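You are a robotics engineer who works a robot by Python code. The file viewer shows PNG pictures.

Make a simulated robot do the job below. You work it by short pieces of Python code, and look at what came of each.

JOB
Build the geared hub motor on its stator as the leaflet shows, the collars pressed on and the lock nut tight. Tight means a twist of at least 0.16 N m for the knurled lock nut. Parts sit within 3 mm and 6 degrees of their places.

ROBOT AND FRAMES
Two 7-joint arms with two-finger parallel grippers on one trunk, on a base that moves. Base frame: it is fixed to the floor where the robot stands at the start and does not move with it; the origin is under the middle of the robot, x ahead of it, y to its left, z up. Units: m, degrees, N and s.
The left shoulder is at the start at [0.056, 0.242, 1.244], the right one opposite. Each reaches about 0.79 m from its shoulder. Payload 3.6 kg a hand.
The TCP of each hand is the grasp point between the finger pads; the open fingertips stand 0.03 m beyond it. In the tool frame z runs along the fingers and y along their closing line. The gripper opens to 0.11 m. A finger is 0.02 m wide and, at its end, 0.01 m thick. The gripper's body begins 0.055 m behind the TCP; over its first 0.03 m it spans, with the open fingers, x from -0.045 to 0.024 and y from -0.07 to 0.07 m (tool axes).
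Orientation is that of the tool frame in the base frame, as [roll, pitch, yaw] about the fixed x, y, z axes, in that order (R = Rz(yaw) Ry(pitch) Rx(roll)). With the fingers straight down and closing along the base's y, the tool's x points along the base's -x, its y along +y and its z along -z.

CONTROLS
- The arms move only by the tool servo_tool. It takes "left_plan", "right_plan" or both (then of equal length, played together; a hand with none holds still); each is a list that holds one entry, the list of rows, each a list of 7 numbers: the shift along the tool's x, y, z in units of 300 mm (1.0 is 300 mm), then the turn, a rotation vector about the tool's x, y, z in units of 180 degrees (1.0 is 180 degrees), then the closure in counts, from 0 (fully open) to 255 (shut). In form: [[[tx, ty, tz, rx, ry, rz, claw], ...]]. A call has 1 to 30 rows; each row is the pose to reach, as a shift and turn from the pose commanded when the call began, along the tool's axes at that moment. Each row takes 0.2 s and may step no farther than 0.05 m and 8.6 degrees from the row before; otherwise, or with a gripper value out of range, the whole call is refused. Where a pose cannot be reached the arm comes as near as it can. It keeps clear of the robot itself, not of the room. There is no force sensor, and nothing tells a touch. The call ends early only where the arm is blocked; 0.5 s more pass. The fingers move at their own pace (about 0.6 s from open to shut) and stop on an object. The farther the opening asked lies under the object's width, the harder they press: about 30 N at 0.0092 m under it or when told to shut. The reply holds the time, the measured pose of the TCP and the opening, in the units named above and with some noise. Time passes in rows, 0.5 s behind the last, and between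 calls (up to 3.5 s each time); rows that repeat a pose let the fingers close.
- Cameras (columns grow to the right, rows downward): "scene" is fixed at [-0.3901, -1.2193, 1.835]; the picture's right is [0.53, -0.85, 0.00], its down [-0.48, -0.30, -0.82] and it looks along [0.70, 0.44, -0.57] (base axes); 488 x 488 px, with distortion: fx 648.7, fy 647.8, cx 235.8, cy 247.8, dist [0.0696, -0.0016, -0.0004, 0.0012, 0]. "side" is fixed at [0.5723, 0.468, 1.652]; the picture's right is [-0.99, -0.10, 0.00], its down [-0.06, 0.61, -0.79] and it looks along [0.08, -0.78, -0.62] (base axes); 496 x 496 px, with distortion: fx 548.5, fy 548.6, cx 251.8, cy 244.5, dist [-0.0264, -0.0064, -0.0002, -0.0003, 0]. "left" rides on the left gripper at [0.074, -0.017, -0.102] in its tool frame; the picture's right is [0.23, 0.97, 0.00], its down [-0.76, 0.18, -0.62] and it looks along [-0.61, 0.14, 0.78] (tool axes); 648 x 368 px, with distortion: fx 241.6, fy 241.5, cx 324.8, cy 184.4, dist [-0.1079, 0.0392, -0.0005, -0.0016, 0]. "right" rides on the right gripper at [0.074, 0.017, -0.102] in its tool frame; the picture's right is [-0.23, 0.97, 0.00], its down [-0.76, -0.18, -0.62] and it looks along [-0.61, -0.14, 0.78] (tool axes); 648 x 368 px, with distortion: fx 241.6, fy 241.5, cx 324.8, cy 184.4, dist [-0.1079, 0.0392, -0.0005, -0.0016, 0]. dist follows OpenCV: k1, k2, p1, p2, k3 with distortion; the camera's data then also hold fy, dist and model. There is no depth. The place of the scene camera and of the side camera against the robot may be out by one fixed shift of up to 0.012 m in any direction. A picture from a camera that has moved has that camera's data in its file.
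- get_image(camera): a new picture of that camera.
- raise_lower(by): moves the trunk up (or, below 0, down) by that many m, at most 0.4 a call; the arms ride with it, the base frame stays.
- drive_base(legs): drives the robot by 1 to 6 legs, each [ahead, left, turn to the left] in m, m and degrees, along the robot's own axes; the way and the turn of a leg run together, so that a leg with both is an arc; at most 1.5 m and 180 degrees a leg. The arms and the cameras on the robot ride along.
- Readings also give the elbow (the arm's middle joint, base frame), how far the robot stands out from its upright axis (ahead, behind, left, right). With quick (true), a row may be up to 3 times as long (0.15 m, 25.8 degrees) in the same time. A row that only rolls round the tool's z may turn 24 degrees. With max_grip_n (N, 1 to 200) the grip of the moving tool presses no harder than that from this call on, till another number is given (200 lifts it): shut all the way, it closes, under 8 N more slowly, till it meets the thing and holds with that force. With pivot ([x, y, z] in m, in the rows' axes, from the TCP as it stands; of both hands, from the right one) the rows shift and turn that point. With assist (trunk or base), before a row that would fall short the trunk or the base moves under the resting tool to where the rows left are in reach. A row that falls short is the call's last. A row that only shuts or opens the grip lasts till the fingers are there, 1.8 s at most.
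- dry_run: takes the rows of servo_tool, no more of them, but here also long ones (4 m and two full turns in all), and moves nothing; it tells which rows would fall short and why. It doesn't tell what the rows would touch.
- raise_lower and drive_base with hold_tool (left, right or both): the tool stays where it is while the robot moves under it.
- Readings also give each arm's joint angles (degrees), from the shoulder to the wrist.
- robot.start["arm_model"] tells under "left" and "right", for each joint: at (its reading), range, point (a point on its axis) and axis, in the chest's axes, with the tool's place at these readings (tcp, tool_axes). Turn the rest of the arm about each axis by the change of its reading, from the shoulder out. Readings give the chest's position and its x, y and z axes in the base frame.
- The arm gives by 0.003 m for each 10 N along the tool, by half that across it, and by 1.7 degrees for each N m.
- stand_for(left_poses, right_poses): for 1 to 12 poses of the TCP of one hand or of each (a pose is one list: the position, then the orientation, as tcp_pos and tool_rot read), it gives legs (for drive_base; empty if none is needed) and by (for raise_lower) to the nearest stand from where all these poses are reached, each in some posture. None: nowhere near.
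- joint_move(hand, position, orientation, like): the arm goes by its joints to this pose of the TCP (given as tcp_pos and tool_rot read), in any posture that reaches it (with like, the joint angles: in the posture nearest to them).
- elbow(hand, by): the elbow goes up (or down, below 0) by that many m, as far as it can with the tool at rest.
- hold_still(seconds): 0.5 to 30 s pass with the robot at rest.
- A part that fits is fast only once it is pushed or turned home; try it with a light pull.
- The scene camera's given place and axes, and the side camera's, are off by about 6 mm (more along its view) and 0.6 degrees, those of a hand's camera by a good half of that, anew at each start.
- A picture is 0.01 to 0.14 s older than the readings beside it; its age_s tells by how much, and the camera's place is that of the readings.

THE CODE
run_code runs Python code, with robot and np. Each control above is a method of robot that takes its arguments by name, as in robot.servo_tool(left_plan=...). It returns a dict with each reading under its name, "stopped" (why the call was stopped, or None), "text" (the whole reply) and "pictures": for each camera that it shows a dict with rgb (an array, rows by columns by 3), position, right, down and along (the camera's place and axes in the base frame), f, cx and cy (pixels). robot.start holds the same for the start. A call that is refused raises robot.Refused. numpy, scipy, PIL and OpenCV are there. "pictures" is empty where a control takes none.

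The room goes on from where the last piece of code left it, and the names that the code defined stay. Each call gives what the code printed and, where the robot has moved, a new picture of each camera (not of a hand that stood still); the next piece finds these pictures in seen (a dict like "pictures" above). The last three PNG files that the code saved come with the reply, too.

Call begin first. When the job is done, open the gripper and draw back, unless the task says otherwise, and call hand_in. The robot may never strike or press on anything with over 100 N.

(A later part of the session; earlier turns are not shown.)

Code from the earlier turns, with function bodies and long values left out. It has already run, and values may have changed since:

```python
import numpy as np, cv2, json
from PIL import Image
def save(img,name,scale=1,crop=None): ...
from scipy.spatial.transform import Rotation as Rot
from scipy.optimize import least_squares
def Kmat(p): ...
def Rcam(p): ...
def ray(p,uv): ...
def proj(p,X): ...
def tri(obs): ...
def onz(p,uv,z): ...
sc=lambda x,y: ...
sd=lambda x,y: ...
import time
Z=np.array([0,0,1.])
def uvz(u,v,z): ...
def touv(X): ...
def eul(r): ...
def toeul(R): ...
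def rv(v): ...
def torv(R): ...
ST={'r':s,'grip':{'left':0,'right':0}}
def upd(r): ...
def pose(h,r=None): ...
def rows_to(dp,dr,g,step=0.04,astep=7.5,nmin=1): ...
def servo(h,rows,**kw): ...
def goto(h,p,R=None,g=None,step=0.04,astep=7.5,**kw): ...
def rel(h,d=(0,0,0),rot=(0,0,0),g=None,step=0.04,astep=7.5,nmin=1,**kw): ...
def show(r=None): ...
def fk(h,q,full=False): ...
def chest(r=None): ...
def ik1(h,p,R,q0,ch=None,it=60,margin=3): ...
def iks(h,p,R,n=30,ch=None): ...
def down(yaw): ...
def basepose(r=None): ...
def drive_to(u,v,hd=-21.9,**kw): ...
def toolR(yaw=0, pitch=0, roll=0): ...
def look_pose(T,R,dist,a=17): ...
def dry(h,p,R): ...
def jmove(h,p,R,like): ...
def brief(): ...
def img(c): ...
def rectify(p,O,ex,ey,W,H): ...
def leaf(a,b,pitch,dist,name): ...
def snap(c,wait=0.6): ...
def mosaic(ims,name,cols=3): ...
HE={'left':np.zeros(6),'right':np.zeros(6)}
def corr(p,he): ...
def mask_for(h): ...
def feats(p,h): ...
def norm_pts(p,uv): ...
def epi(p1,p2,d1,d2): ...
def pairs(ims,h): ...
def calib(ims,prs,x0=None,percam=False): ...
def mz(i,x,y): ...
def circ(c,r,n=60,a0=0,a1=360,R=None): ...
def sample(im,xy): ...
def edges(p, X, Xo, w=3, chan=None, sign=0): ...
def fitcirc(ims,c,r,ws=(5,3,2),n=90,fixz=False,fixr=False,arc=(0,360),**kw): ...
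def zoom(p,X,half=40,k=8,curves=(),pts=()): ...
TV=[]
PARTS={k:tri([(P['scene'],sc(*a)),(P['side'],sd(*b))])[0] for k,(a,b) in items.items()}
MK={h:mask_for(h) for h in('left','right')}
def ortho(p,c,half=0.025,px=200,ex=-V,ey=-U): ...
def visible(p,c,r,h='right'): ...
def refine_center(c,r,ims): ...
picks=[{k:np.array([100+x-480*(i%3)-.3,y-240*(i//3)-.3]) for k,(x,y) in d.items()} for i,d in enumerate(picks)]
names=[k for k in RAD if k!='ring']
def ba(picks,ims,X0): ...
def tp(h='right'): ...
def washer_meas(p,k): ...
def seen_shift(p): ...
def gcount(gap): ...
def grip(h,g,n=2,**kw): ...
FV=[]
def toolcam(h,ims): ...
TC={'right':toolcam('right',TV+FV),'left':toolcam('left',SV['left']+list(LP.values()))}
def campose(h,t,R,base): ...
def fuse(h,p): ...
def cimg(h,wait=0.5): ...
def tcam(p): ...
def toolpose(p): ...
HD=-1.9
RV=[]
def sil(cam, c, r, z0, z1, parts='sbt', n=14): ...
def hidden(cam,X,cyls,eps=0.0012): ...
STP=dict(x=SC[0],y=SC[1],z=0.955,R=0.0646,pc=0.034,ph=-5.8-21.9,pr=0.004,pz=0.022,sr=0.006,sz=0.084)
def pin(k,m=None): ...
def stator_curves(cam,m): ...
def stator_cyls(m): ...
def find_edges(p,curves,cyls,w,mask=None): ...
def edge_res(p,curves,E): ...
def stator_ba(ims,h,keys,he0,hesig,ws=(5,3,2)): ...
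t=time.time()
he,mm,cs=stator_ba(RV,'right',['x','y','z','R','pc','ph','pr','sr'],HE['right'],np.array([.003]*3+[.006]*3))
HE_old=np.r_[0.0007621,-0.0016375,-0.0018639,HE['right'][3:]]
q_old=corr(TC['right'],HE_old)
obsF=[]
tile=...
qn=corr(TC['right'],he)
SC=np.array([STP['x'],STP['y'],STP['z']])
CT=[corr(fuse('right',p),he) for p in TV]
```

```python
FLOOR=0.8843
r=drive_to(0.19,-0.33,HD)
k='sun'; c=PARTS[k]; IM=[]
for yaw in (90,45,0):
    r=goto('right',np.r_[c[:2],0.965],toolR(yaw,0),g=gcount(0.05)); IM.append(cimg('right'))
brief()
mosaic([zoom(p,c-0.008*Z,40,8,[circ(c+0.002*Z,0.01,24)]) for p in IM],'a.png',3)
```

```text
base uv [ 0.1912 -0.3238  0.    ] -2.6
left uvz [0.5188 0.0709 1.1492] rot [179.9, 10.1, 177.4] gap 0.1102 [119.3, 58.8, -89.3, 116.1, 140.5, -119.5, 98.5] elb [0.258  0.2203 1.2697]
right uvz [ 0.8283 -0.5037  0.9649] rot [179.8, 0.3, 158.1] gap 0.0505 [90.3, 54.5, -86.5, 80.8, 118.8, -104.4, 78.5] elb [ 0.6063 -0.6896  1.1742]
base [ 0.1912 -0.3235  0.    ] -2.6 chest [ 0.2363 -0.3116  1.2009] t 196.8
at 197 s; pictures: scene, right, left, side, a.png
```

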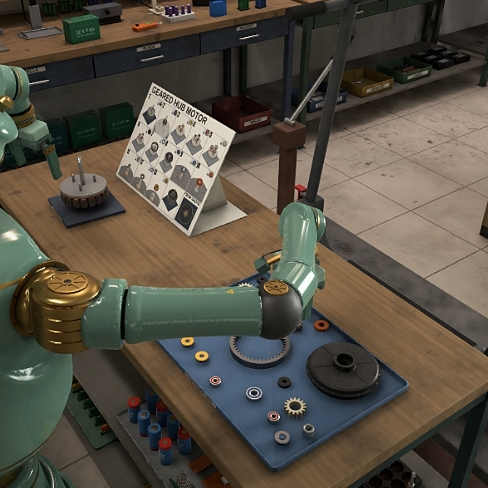

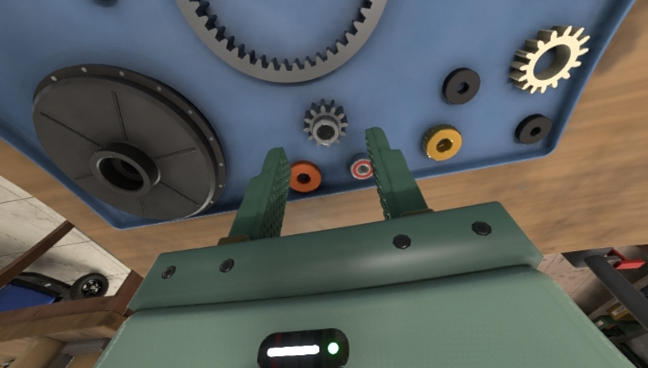

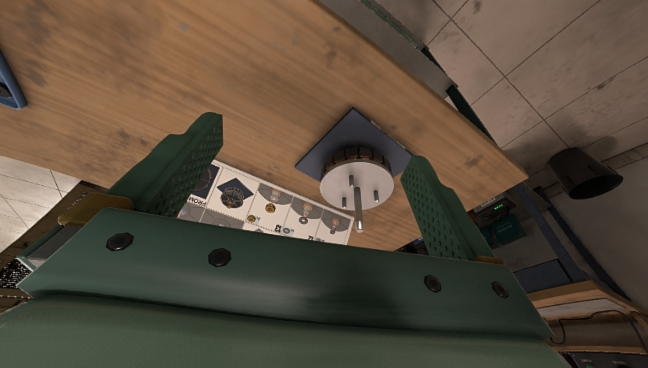

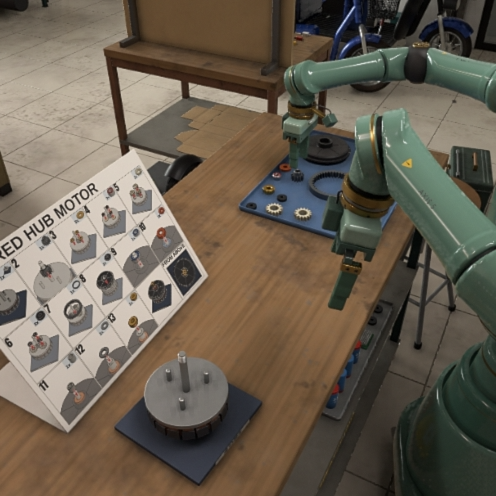

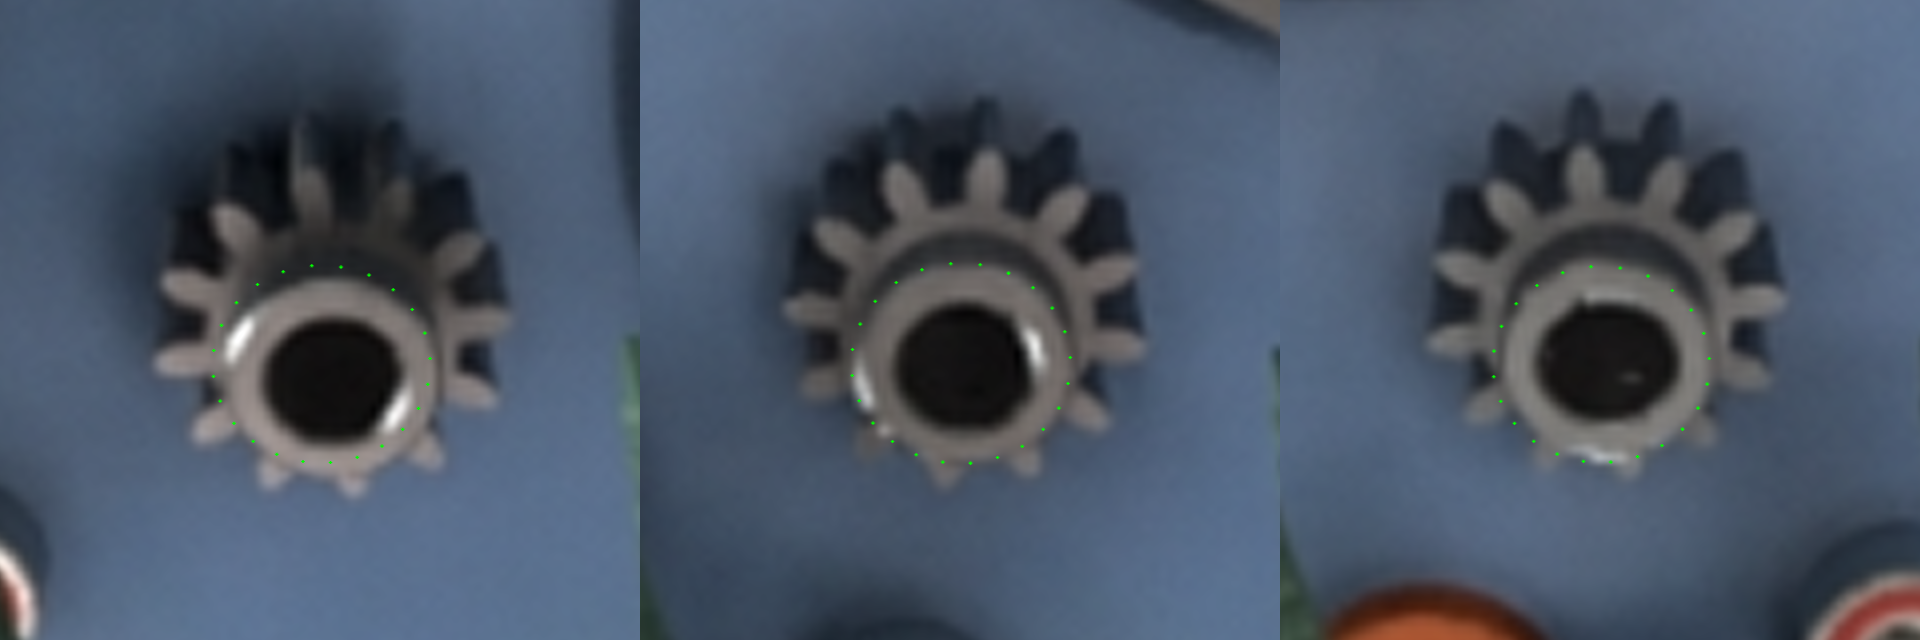

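```python
EST={}
def est_reset(h): EST[h]=[pose(h)[0],1]
for h in('left','right'): est_reset(h)
def mv(h,d=(0,0,0),rot=(0,0,0),g=None,free=True,**kw):
    # relative move, keeping a filtered estimate of the TCP
    if np.linalg.norm(EST[h][0]-pose(h)[0])>0.012: est_reset(h)
    r=rel(h,d,rot,g,**kw); p,n=EST[h]; p=p+np.array(d,float); m=pose(h)[0]
    if np.linalg.norm(d)>0.08 or np.linalg.norm(rot)>20: n=min(n,0.7)
    if free: p=p+(m-p)/(n+1); n=min(n+1,3)
    EST[h]=[p,n]
    for k in r:
        if 'reach' in k: print('!!',k,r[k])
    return r
def mvto(h,p,R=None,g=None,**kw):
    if np.linalg.norm(EST[h][0]-pose(h)[0])>0.004: est_reset(h)
    return mv(h,np.array(p)-EST[h][0],(0,0,0) if R is None else torv(R@pose(h)[1].T),g,**kw)
def fit_model(p,fn,x0,free,ws=(5,3,2),cyls=None,mask=None,prior=None):
    # fn(x,cam)-> list of (name,X,Xo[,edge options])
    x=np.array(x0,float); free=np.array(free,bool)
    for w in ws:
        cv=fn(x,p['position']);E=[]
        for c in cv:
            e,n,ok,g=edges(p,c[1],c[2],w,**(c[3] if len(c)>3 else {}))
            if cyls: ok&=~hidden(p['position'],c[1],[v for k,v in cyls.items() if k!=c[0]])
            if mask is not None: ok&=mask[np.clip(e[:,1].astype(int),0,367),np.clip(e[:,0].astype(int),0,647)]>0
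            E.append((e,n,ok))
        def res(y):
            xx=x.copy();xx[free]=y; e=edge_res(p,fn(xx,p['position']),E); e=np.sign(e)*np.sqrt(0.16*np.log1p(e*e/0.16))
            return e if prior is None else np.r_[e,((xx-x0)/prior)[free]*0.6]
        sol=least_squares(res,x[free],x_scale=1e-3,max_nfev=20);x[free]=sol.x
    e=edge_res(p,fn(x,p['position']),E)
    return x,float(np.median(abs(e))),len(e)
def hole_model(x,cam): return [('h',circ(x[:3],x[3],40),circ(x[:3],x[3]+.0005,40),dict(chan=(.33,.33,.33),sign=1))]
for p in IM: print(fit_model(p,hole_model,np.r_[c[:2],0.9085,0.0065],[1,1,0,1]))
print(fitcirc(IM,np.r_[c[:2],0.9085],0.0065,chan=(.33,.33,.33),sign=1))
PARTS['sun'][2]=0.9085
p=IM[-1]; x,e,n=fit_model(p,hole_model,np.r_[c[:2],0.9085,0.0065],[1,1,0,1]); t,R=toolpose(p); d=x[:3]-t; print('offset',d*1e3)
est_reset('right')
mv('right',[d[0],d[1],0.945-EST['right'][0][2]],torv(toolR(0,0)@pose('right')[1].T),g=gcount(0.04))
p=cimg('right'); x,e,n=fit_model(p,hole_model,x,[1,1,0,1]); t,R=toolpose(p); d=x[:3]-t; print('offset',d*1e3,EST['right'])
mv('right',[d[0],d[1],0.931-EST['right'][0][2]])
p=cimg('right'); x,e,n=fit_model(p,hole_model,x,[1,1,0,1]); t,R=toolpose(p); d=x[:3]-t; print('offset',d*1e3,EST['right'],x)
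save(zoom(p,x[:3],50,8,[circ(x[:3],x[3],24)]),'a.png')
```

```text
(array([ 0.5821, -0.7751,  0.9085,  0.0064]), 0.0843311294762398, 40)
(array([ 0.5821, -0.7762,  0.9085,  0.0064]), 0.11105230037083376, 40)
(array([ 0.5818, -0.7755,  0.9085,  0.0063]), 0.23428480243603916, 40)
(array([ 0.5818, -0.7755,  0.909 ,  0.0063]), 0.3243641834903965, 270)
offset [  0.4682  -0.6628 -56.3752]
offset [ -1.2397   0.2897 -36.0147] [array([ 0.5817, -0.7769,  0.9447]), 2]
offset [  0.1625   0.4345 -23.6688] [array([ 0.5811, -0.7766,  0.9315]), 3] [ 0.5825 -0.7766  0.9085  0.0066]
at 199 s; pictures: scene, right, side, a.png
```

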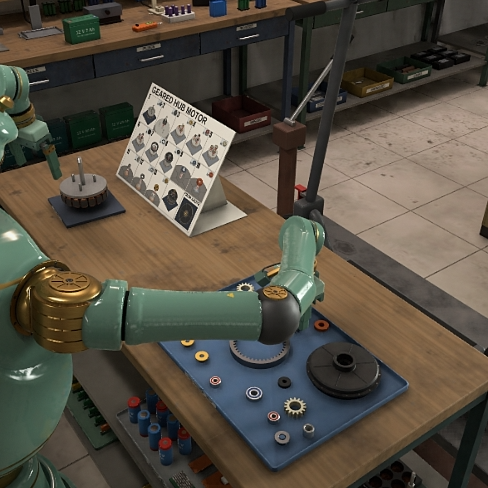

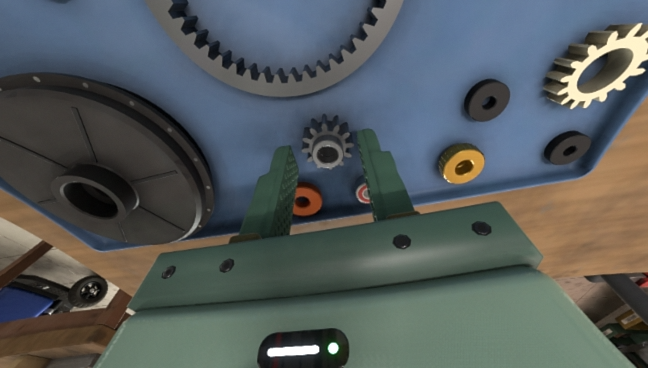

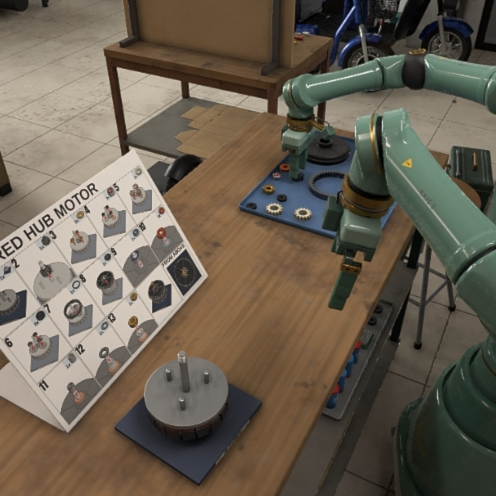

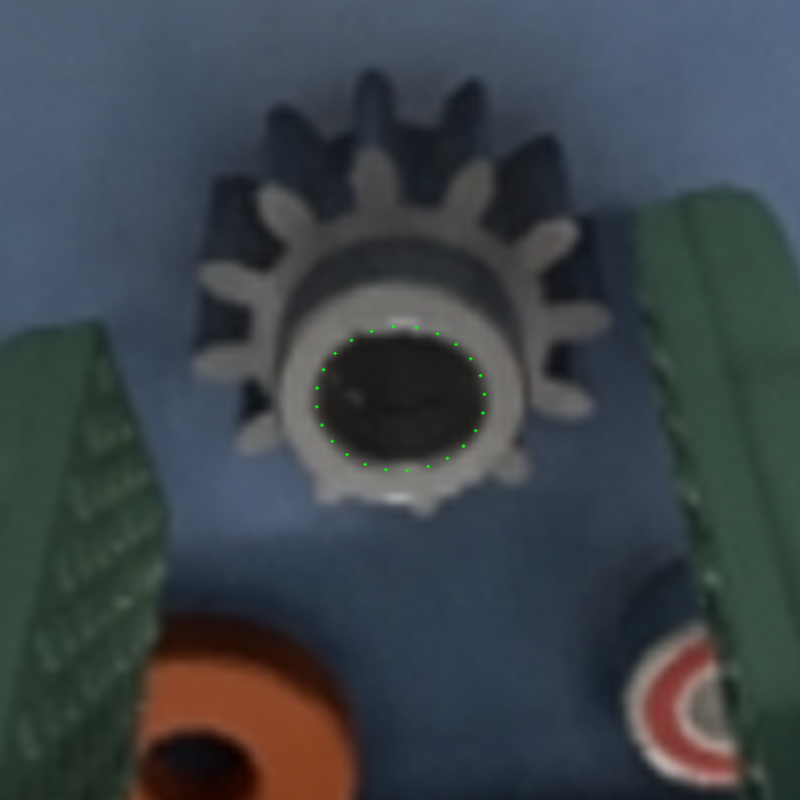

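```python
r=grip('right',255,2,max_grip_n=15); upd(robot.hold_still(seconds=1.0)); print(ST['r']['right_finger_gap'])
p0=cimg('right'); zpick=EST['right'][0][2]
mv('right',(0,0,0.06)); p1=cimg('right'); print(ST['r']['right_finger_gap'])
for p in(p0,p1):
    q=tcam(p); print(fit_model(q,hole_model,[0,0,zpick-0.9085,0.0065],[1,1,0,1]))
mosaic([zoom(tcam(p),[0,0,0.025],40,8) for p in(p0,p1)],'a.png',2)
```

```text
0.0194
0.0194
(array([ 0.0003, -0.0004,  0.023 ,  0.0066]), 0.21735975960966847, 40)
(array([ 0.0003, -0.0004,  0.023 ,  0.0066]), 0.24414642414135623, 40)
at 204 s; pictures: scene, right, side, a.png
```

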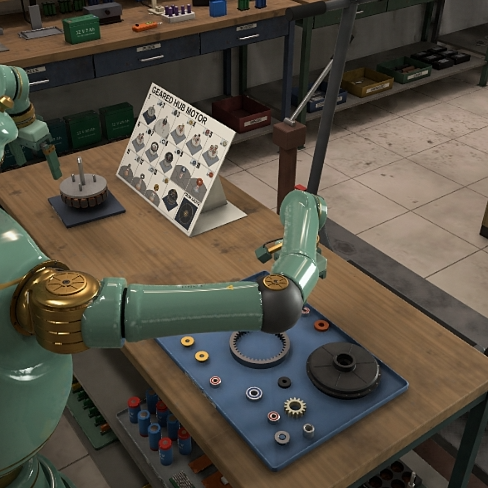

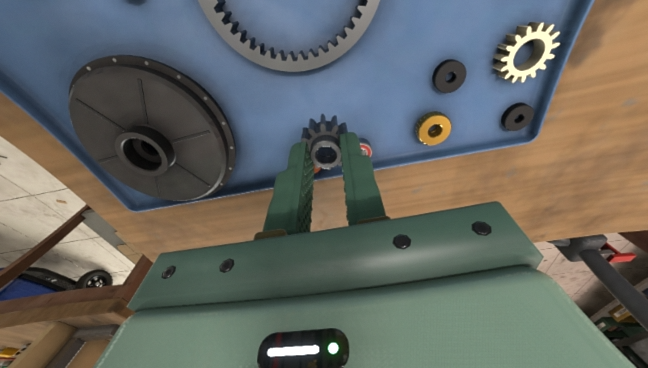

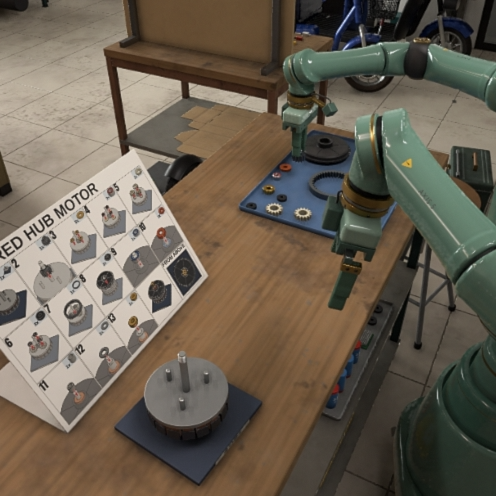

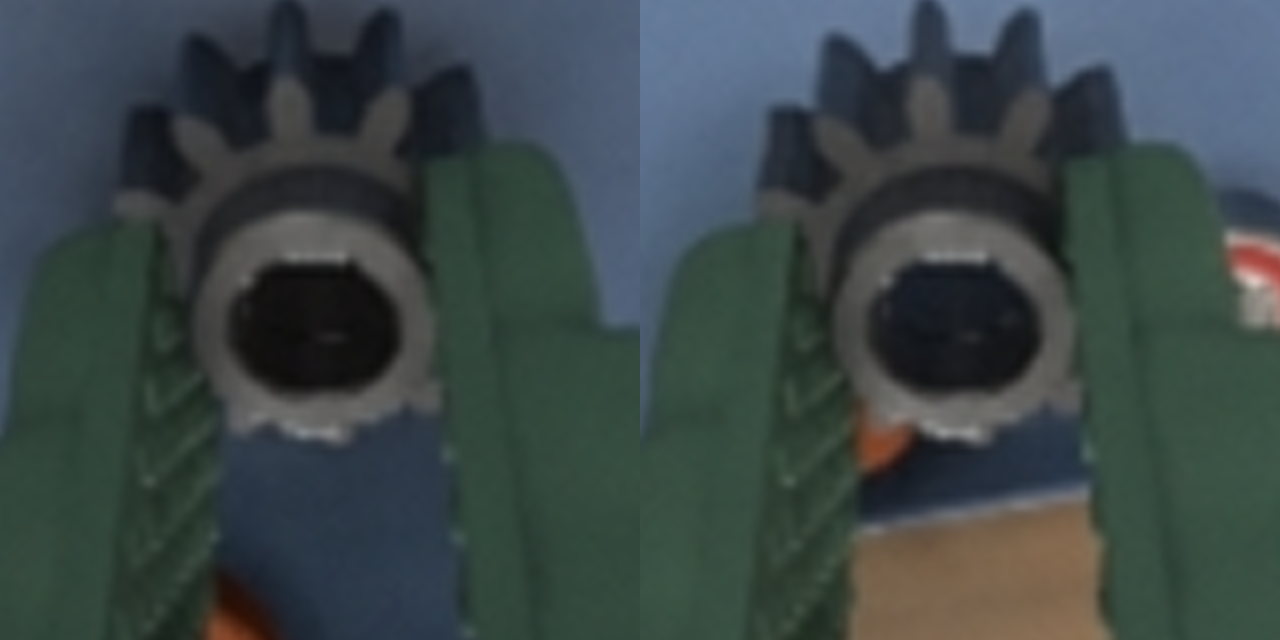

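```python
HAND=dict(x=np.array([0.0003,-0.0004,0.023]),h=0.0242)
def basev(): return touv(basepose()[0])[1]
def carry_pose(z=1.125,yaw=None):
    p=pose('right')[0]
    if p[2]<z-0.03: mv('right',(0,0,min(z,1.08)-p[2]))
    mvto('right',uvz(0.70,basev()-0.09,z),None if yaw is None else toolR(yaw,0))
def park_left():
    p=pose('left')[0]
    if touv(p)[0]>0.56 or p[2]<1.12:
        if p[2]<1.1:
            R=pose('left')[1]; d=-R[:,2].copy(); d[2]=0; d=0.05*d/np.linalg.norm(d); rel('left',d+0.04*Z)
        goto('left',uvz(0.52,basev()+0.33,1.16),toolR(-25,35))
    est_reset('left')
def to_stator():
    r=drive_to(0.19,0.33,HD); est_reset('right'); est_reset('left')
def obs_left(az=-55,dist=0.25,z=1.02,pitch=60):
    R=toolR(az,pitch); cam=SC-dist*uvz(np.cos(np.radians(az)),np.sin(np.radians(az)),0); cam[2]=z
    r=goto('left',cam-R@np.array([0.074,0,-0.102]),R); est_reset('left')
    for k in r:
        if 'reach' in k: print('!!',k,r[k])
carry_pose(); to_stator()
mvto('right',np.r_[SC[:2],1.10],toolR(0,0))
goto('left',uvz(0.52,basev()+0.33,1.16),toolR(-25,35))
obs_left(); brief()
pl=cimg('left'); pr=cimg('right',0)
save(zoom(pl,SC+0.06*Z,(90,70),6),'a.png'); save(zoom(pr,SC+0.04*Z,80,5),'b.png')
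```

```text
base uv [0.1931 0.3164 0.    ] -2.9
left uvz [0.612  0.3381 1.034 ] rot [179.9, 59.9, 102.7] gap 0.1102 [70.9, 20.8, -76.8, 118.8, 62.1, -55.8, 39.4] elb [0.413  0.7379 1.0661]
right uvz [0.6878 0.2391 1.1005] rot [180.0, -0.2, 157.8] gap 0.0194 [114.1, 51.7, -93.0, 112.0, 142.6, -117.3, 118.8] elb [ 0.6049 -0.0361  1.2569]
base [0.1932 0.3161 0.    ] -2.9 chest [0.2411 0.3334 1.2017] t 215.3
at 216 s; pictures: scene, right, left, side, a.png, b.png
```

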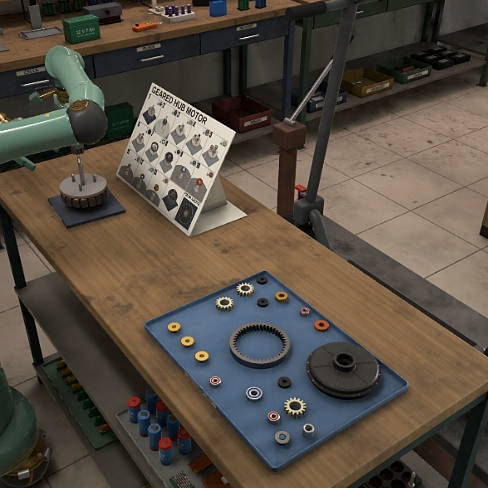

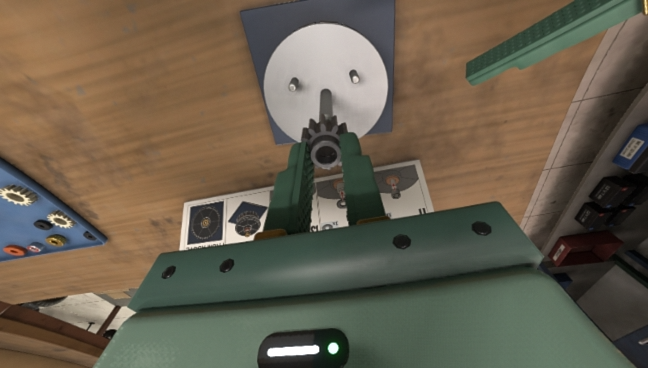

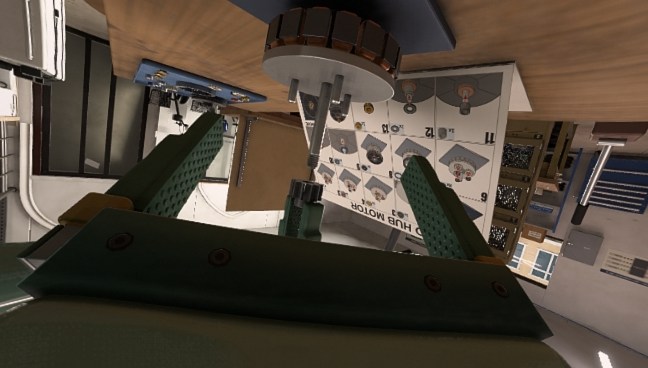

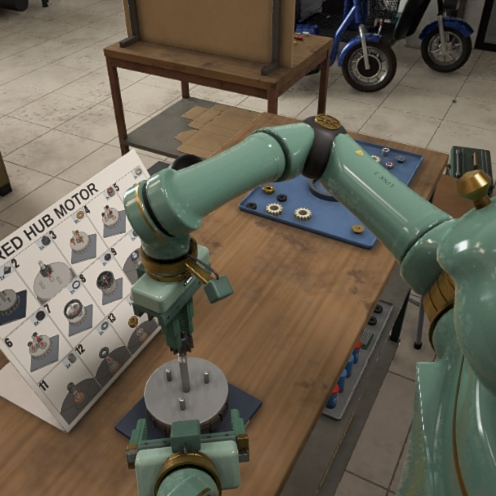

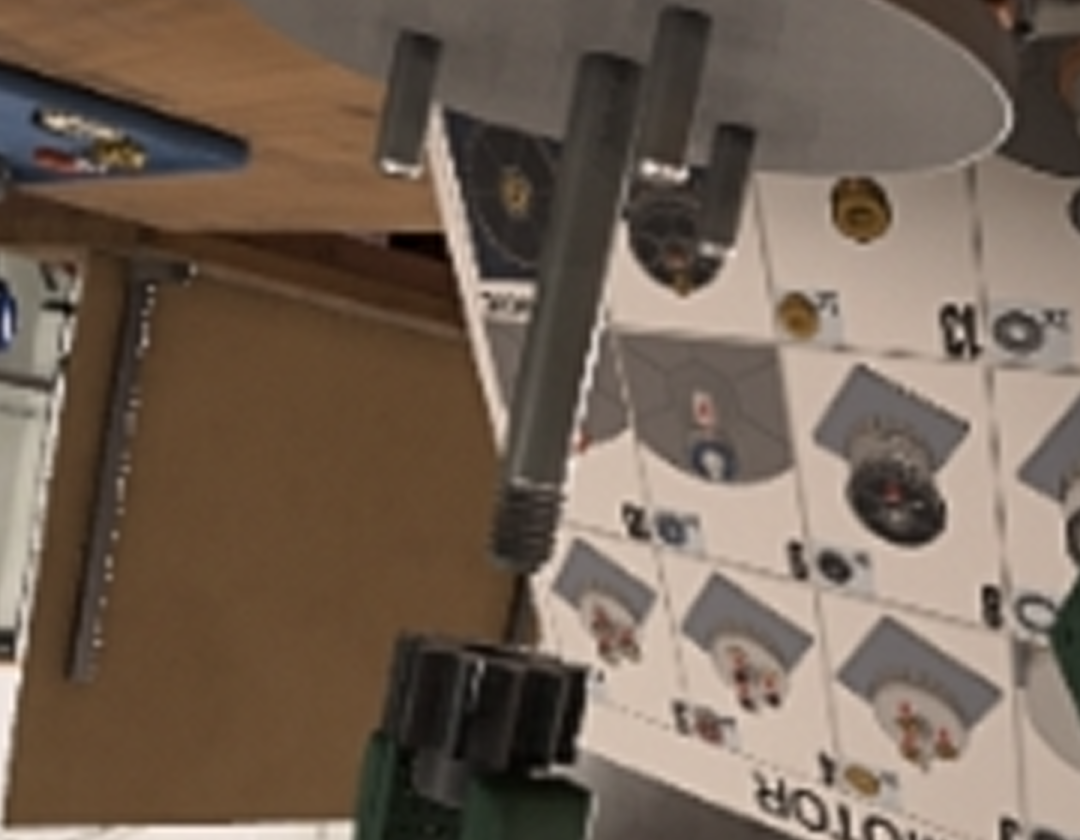

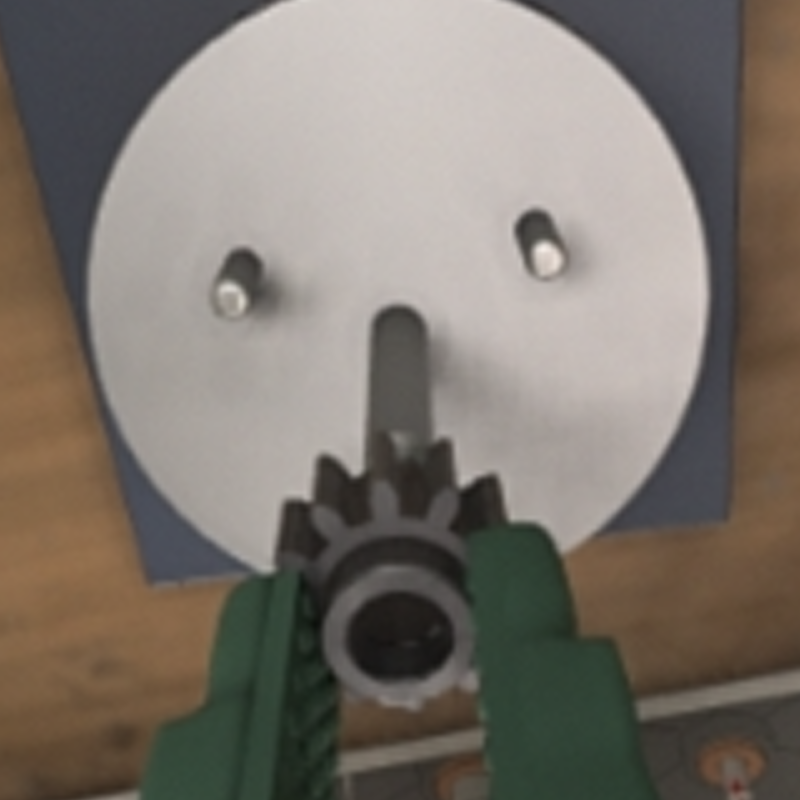

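```python
def hand_mask(p,part=None):
    q=tcam(p); g=p['rd'][p['hand']+'_finger_gap']/2; m=np.full((368,648),255,np.uint8)
    def hull(X): cv2.fillConvexPoly(m,cv2.convexHull(proj(q,X).round().astype(np.int32)),0)
    for sg in(-1,1):
        hull([[x,sg*y,z] for x in(-0.012,0.012) for y in(g-0.001,g+0.013) for z in(0.031,0.0)])
        hull([[x,sg*y,z] for x in(-0.012,0.012) for y in(g-0.001,g+0.018) for z in(0.014,-0.05)])
    if part is not None:
        c,r,h=part; hull(np.vstack([circ(c,r+0.0015,24),circ(np.array(c)+[0,0,h+0.001],r+0.0015,24)]))
    poly=[(0,280),(100,200),(510,250),(648,368),(0,368)] if p['hand']=='left' else [(100,368),(150,245),(510,195),(648,368)]
    cv2.fillPoly(m,[np.array(poly)],0); return cv2.erode(m,np.ones((3,3),np.uint8))
def shiftcam(p,x,about=None):
    q=dict(p); Rr=Rot.from_rotvec(x[3:6]).as_matrix(); q['position']=p['position']+x[:3]
    q['right'],q['down'],q['along']=(Rr@Rcam(p)).T; return q
SCENE={'curves':lambda cam:stator_curves(cam,STP),'cyls':lambda:stator_cyls(STP)}
def loc(p,part=None,ws=(4,2.5,1.5),sig=(0.001,0.001),verbose=False):
    x=np.zeros(6); mask=hand_mask(p,part); cy=SCENE['cyls']()
    for w in ws:
        c=shiftcam(p,x); cv=SCENE['curves'](c['position']); E=[]
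        for cu in cv:
            e,n,ok,g=edges(c,cu[1],cu[2],w,**(cu[3] if len(cu)>3 else {})); ok&=~hidden(c['position'],cu[1],[v for k,v in cy.items() if k!=cu[0]])
            ok&=mask[np.clip(e[:,1].astype(int),0,367),np.clip(e[:,0].astype(int),0,647)]>0; E.append((e,n,ok))
        s2=(0.3 if w<3 else 1.0)**2
        def res(x):
            e=edge_res(shiftcam(p,x),cv,E); e=np.sign(e)*np.sqrt(s2*np.log1p(e*e/s2))/0.4
            return np.r_[e,x[:3]/sig[0],x[3:]/sig[1]]
        sol=least_squares(res,x,x_scale=1e-3,max_nfev=20);x=sol.x
    q=shiftcam(p,x); e=edge_res(q,cv,E); q['fit']=(round(float(np.median(abs(e))),2),len(e)); q['dx']=x; q['pts']=np.concatenate([c[1][Ei[2]] for c,Ei in zip(cv,E)])
    if verbose: print('loc',x*1e3,q['fit'])
    return q
def sideview(p,c,z0,z1,half=0.05,k=8,marks=()):
    d=np.array(c)-p['position'];d[2]=0;d/=np.linalg.norm(d); ex=np.cross(d,Z); O=np.r_[c[:2],z1]-half*ex
    W=int(2*half*1e3*k);H=int((z1-z0)*1e3*k); im=rectify(p,O,2*half*ex,-(z1-z0)*Z,W,H).copy()
    for zz in range(int(np.ceil((z0-SC[2])*1e3/5))*5,int((z1-SC[2])*1e3),5):
        y=int((z1-SC[2]-zz/1e3)*1e3*k); cv2.line(im,(0,y),(10,y),(255,255,0),1); cv2.putText(im,str(zz),(12,y+4),0,0.4,(255,255,0))
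    for y in range(0,H,16): cv2.line(im,(W//2,y),(W//2,y+3),(0,255,0),1)
    for cv in marks:
        for X in np.atleast_2d(cv):
            o=p['position']; t=((np.array(c)-o)@d)/((X-o)@d); Y=o+t*(X-o); cv2.circle(im,(int((Y-O)@ex*1e3*k),int((z1-Y[2])*1e3*k)),1,(255,0,255),-1)
    return im
def bright(im,g=0.65): return (255*(im/255.)**g).astype(np.uint8)
def held(p): 
    t,R=toolpose(p); return t+R@(HAND['x']+[0,0,HAND['h']]),R
HAND['r']=0.0175
def part_(): return (HAND['x'],HAND['r'],HAND['h'])
q=loc(pr,part_(),verbose=True); b,R=held(q); print('bottom rel shaft',touv(b-SC)*1e3,'tilt',R[:,2])
ql=loc(pl,None,sig=(0.003,0.003),verbose=True)
mosaic([bright(sideview(ql,SC,0.95,1.09,0.05,7,[circ(b,0.0175,24),ql['pts']]))],'a.png',1); save(zoom(q,SC+0.02*Z,80,5,[q['pts']]),'b.png')
```

```text
loc [-0.2492  0.3575  0.2577  0.16   -0.0216  0.0519] (0.09, 154)
bottom rel shaft [-0.6411 -0.2219 98.7155] tilt [-0.0037  0.0002 -1.    ]
loc [ 0.7087 -3.4376  0.7014  6.2447 -2.0969 -2.0835] (0.24, 189)
at 216 s; pictures: a.png, b.png
```

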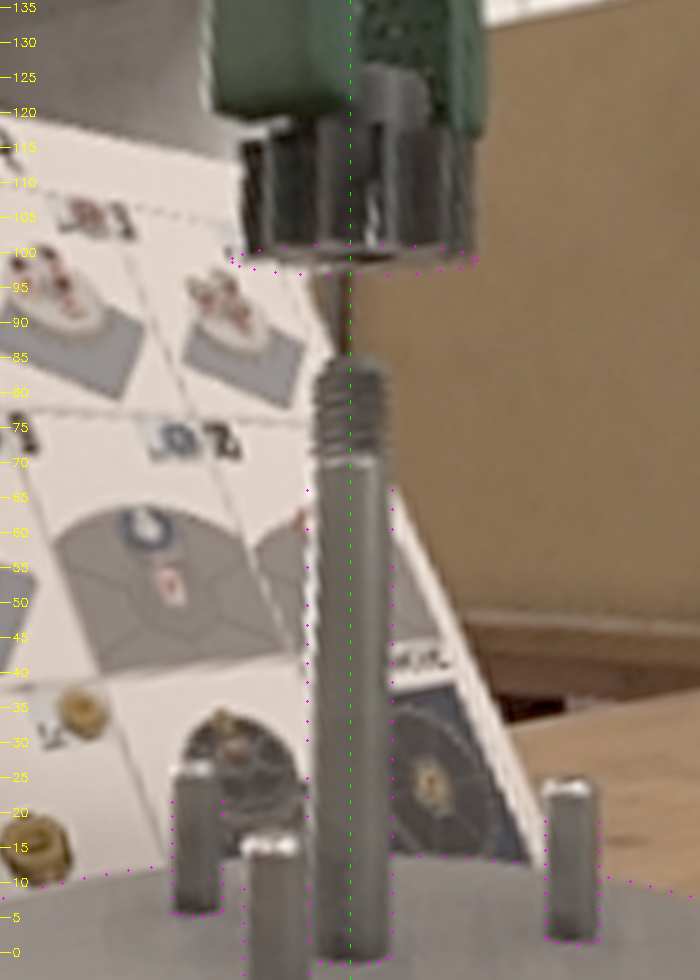

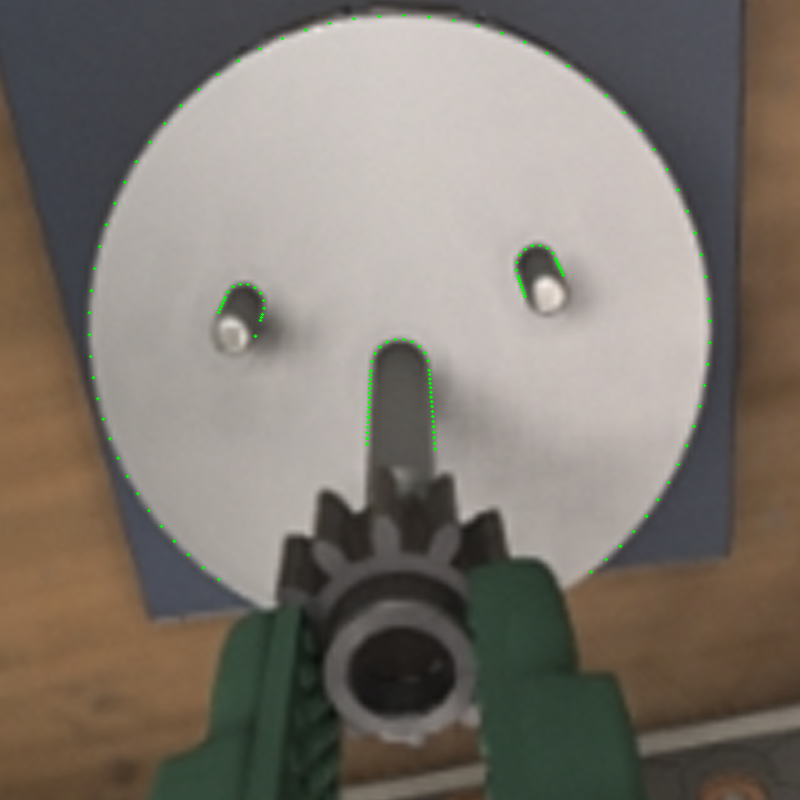

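```python
x,e,n=fit_model(tcam(pr),hole_model,[0,0,0.0212,0.0065],[1,1,0,1]); print(x,e); HAND.update(x=x[:3],h=0.026)
def offset(target,wait=0.5):
    p=cimg('right',wait); q=loc(p,part_()); b,R=held(q); return np.array(target)-b,q
def align(target,tol=0.0003,tries=5,ztol=0.0012,R=None):
    for i in range(tries):
        d,q=offset(target); Rt=toolpose(q)[1]; tilt=np.degrees(np.cross(Rt[:,2],-Z))
        print('  off uvz mm',(touv(d)*1e3).round(2),'tilt',touv(tilt)[:2].round(2),q['fit'])
        if (np.linalg.norm(d[:2])<tol and abs(d[2])<ztol and np.linalg.norm(tilt)<0.35) or i==tries-1: break
        rot=tilt if np.linalg.norm(tilt)>0.25 else np.zeros(3)
        lever=held(q)[0]-toolpose(q)[0]
        mv('right',d-np.cross(np.radians(rot),lever),rot)
    return d,q
def both(c,z0,z1,half=0.04,k=9,name='a.png',q=None,marks=True):
    pl=cimg('left',0); ql=loc(pl,None,sig=(0.003,0.003)); q=q or loc(cimg('right',0),part_()); b,R=held(q)
    a=bright(sideview(ql,c,z0,z1,half,k,[circ(b,HAND['r'],24)] if marks else []))
    z=bright(zoom(q,b,(40,a.shape[0]/16),8)); H=min(a.shape[0],z.shape[0])
    Image.fromarray(np.hstack([a[:H],z[:H]])).save(name); return ql,q
d,q=align(SC+0.087*Z)
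ql,q=both(SC,1.01,1.08,q=q)
```

```text
[ 0.0016 -0.0001  0.0212  0.0066] 0.08380027448780586
  off uvz mm [  1.9   -0.18 -11.72] tilt [ 0.07 -0.2 ] (0.08, 152)
  off uvz mm [0.12 0.23 0.23] tilt [ 0.04 -0.17] (0.1, 144)
at 217 s; pictures: scene, right, side, a.png
```

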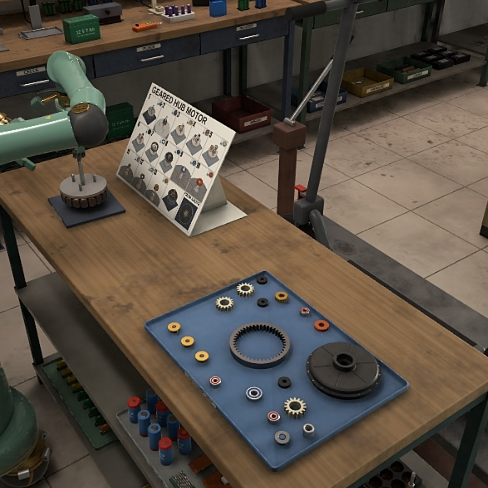

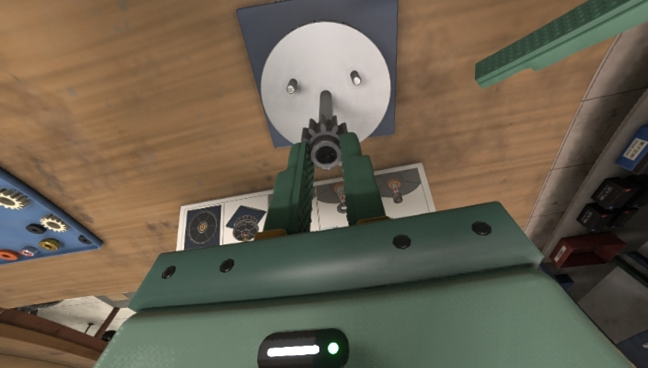

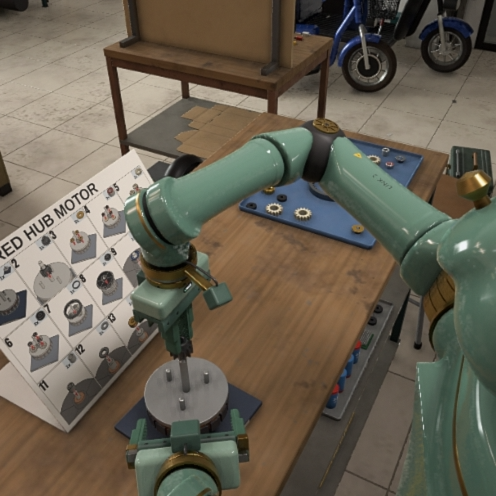

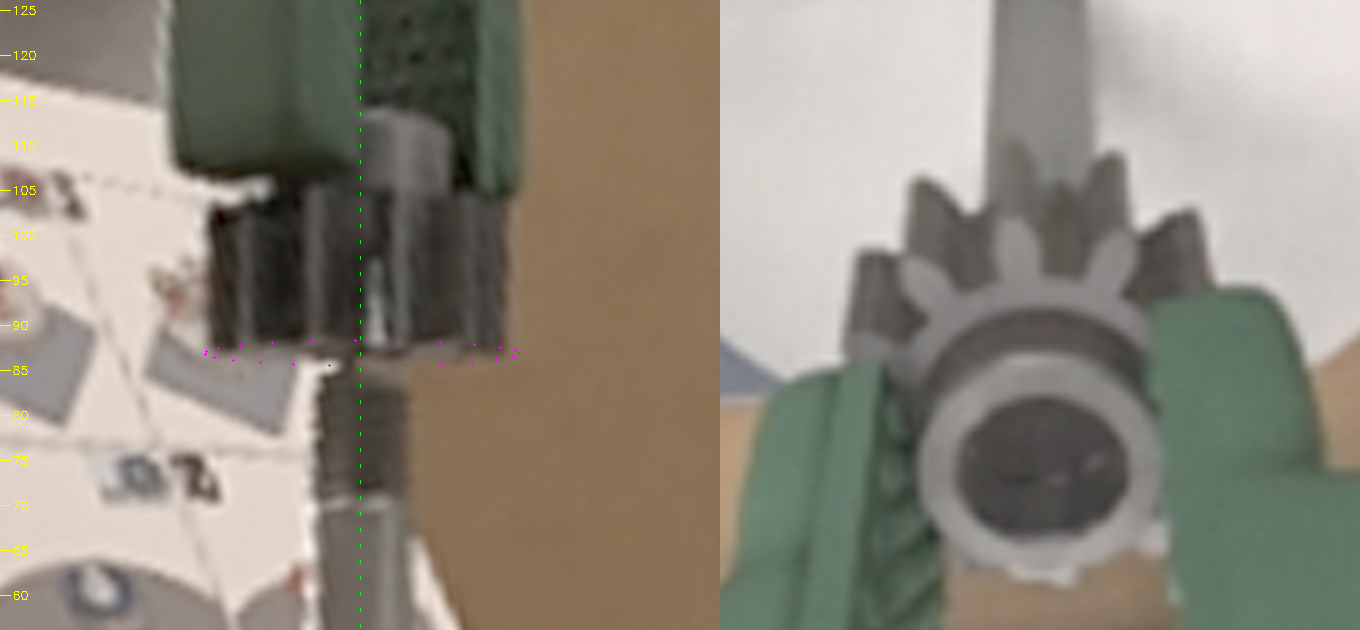

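```python
def descend(axis,zs,maxlag=0.002,gain=0.6,cap=0.0006,wait=0):
    # zs: heights of the part's bottom above the plate; stops where the hand lags behind the command
    d,q=offset(np.r_[axis[:2],SC[2]],wait); zc=-d[2]; lag=0
    for z in zs:
        c=np.clip(d[:2]*gain,-cap,cap); mv('right',[c[0],c[1],z-zc],step=0.006,nmin=2); zc=z
        d,q=offset(np.r_[axis[:2],SC[2]],wait); lag=-d[2]-z
        print(f'  z {z*1e3:.1f} seen {-d[2]*1e3:.1f} lag {lag*1e3:.1f} off',(touv(d)[:2]*1e3).round(2),'tcp z',ST['r']['right_tcp_pos'][2],'gap',ST['r']['right_finger_gap'],q['fit'])
        if lag>maxlag: print('  held up'); break
    return lag,q
lag,q=descend(SC,[0.084,0.081,0.078,0.074,0.070,0.066,0.062,0.055,0.045,0.035,0.025,0.015,0.008,0.003])
ql,q=both(SC,0.95,1.02,q=q)
```

```text
z 84.0 seen 83.7 lag -0.3 off [0.28 0.5 ] tcp z 1.0852 gap 0.0194 (0.11, 142)
  z 81.0 seen 80.8 lag -0.2 off [ 0.16 -0.17] tcp z 1.0824 gap 0.0194 (0.1, 140)
  z 78.0 seen 77.3 lag -0.7 off [ 0.39 -0.39] tcp z 1.0781 gap 0.0194 (0.1, 134)
  z 74.0 seen 73.6 lag -0.4 off [-0.53  0.08] tcp z 1.0755 gap 0.0195 (0.09, 138)
  z 70.0 seen 69.5 lag -0.5 off [-0.4  -0.02] tcp z 1.0706 gap 0.0194 (0.09, 130)
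  z 66.0 seen 65.1 lag -0.9 off [ 0.24 -0.37] tcp z 1.0664 gap 0.0194 (0.12, 129)
  z 62.0 seen 61.4 lag -0.6 off [ 0.58 -0.54] tcp z 1.0622 gap 0.0194 (0.11, 121)
  z 55.0 seen 54.6 lag -0.4 off [ 0.41 -0.19] tcp z 1.0571 gap 0.0194 (0.1, 117)
  z 45.0 seen 44.4 lag -0.6 off [ 0.52 -0.18] tcp z 1.0462 gap 0.0194 (0.09, 112)
  z 35.0 seen 34.9 lag -0.1 off [ 0.32 -0.21] tcp z 1.0368 gap 0.0194 (0.08, 109)
  z 25.0 seen 23.9 lag -1.1 off [ 0.23 -0.26] tcp z 1.0271 gap 0.0194 (0.1, 110)
  z 15.0 seen 14.1 lag -0.9 off [ 0.3  -0.24] tcp z 1.0159 gap 0.0194 (0.11, 113)
  z 8.0 seen 7.8 lag -0.2 off [ 0.18 -0.28] tcp z 1.0087 gap 0.0194 (0.12, 116)
  z 3.0 seen 2.4 lag -0.6 off [ 0.12 -0.3 ] tcp z 1.0036 gap 0.0194 (0.11, 117)
at 228 s; pictures: scene, right, side, a.png
```

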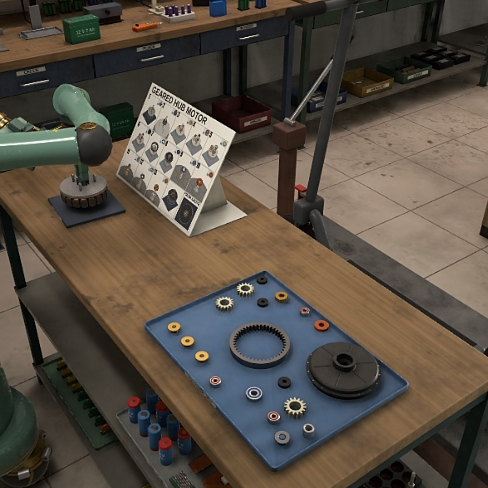

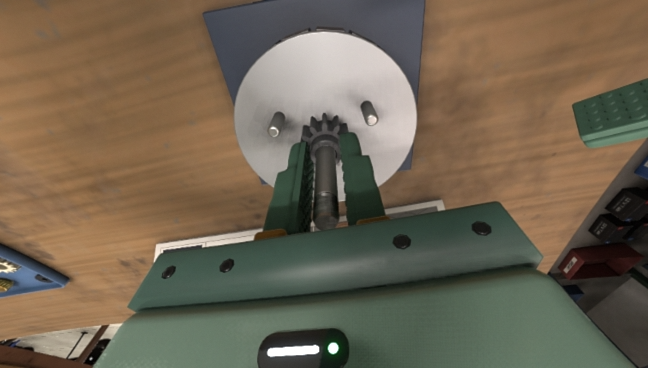

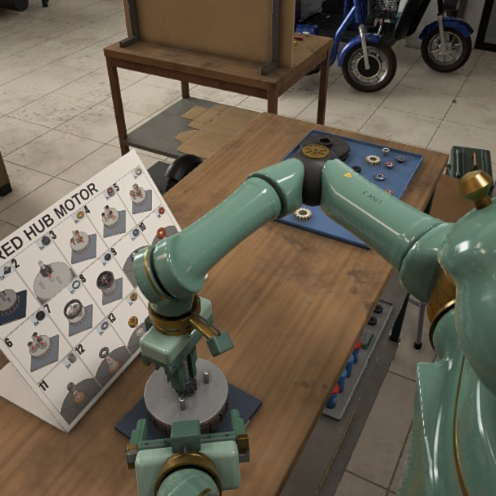

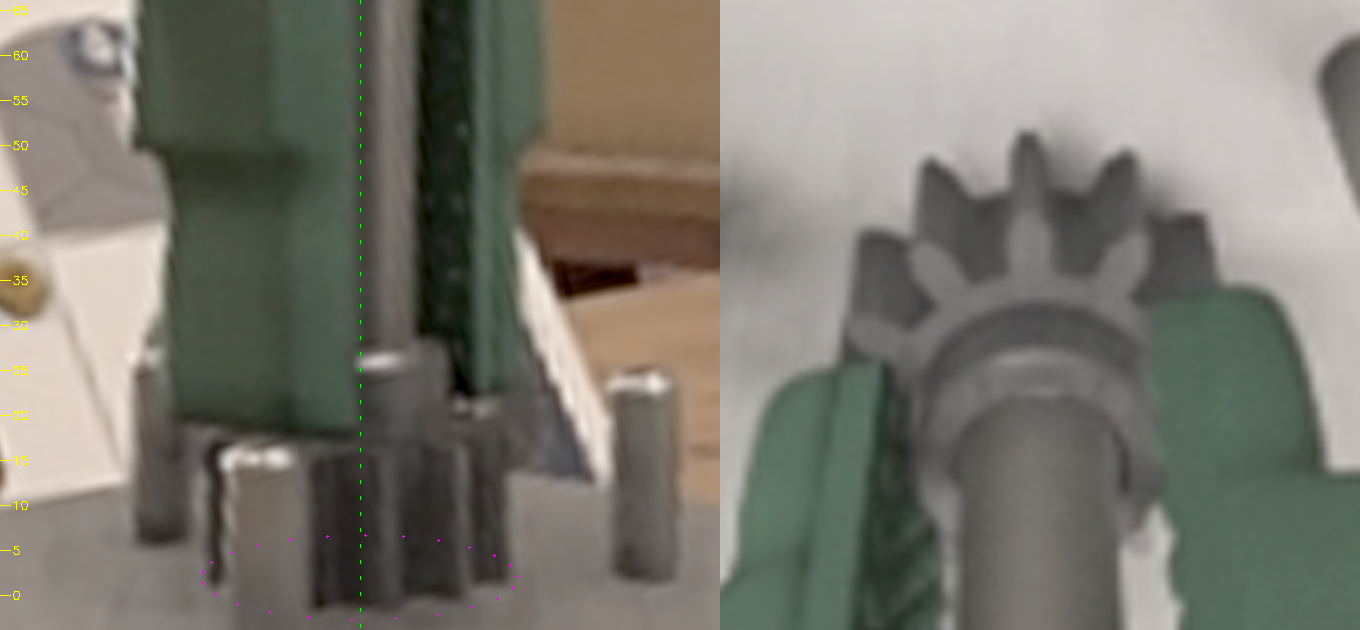

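```python
lag,q=descend(SC,[0.001,-0.0005,-0.002],maxlag=0.0012)
grip('right',gcount(0.032)); mv('right',(0,0,0.03))
p=cimg('right'); q=loc(p); 
ql=loc(cimg('left',0),None,sig=(0.003,0.003))
Image.fromarray(np.hstack([bright(sideview(ql,SC,0.94,1.01,0.04,9))[:620],zoom(q,SC+0.01*Z,(40,40),8)[:620]])).save('a.png')
mv('right',(0,0,1.10-EST['right'][0][2])); brief()
```

```text
z 1.0 seen 2.1 lag 1.1 off [ 0.1  -0.29] tcp z 1.0032 gap 0.0194 (0.11, 116)
  z -0.5 seen 0.4 lag 0.9 off [ 0.03 -0.29] tcp z 1.0017 gap 0.0194 (0.11, 116)
  z -2.0 seen 0.1 lag 2.1 off [-0.16 -0.26] tcp z 1.0014 gap 0.0194 (0.12, 115)
  held up
left uvz [0.6114 0.3398 1.0326] rot [179.9, 59.9, 102.8] gap 0.1102 [70.9, 20.9, -76.7, 119.0, 62.0, -55.8, 39.4] elb [0.4134 0.7365 1.0658]
right uvz [0.691  0.2375 1.1001] rot [180.0, 0.1, 157.9] gap 0.0322 [114.6, 51.9, -93.8, 111.7, 142.0, -116.6, 117.9] elb [ 0.6056 -0.0397  1.2614]
base [0.1932 0.3161 0.    ] -2.9 chest [0.2404 0.335  1.2014] t 233.0
at 233 s; pictures: scene, right, side, a.png
```

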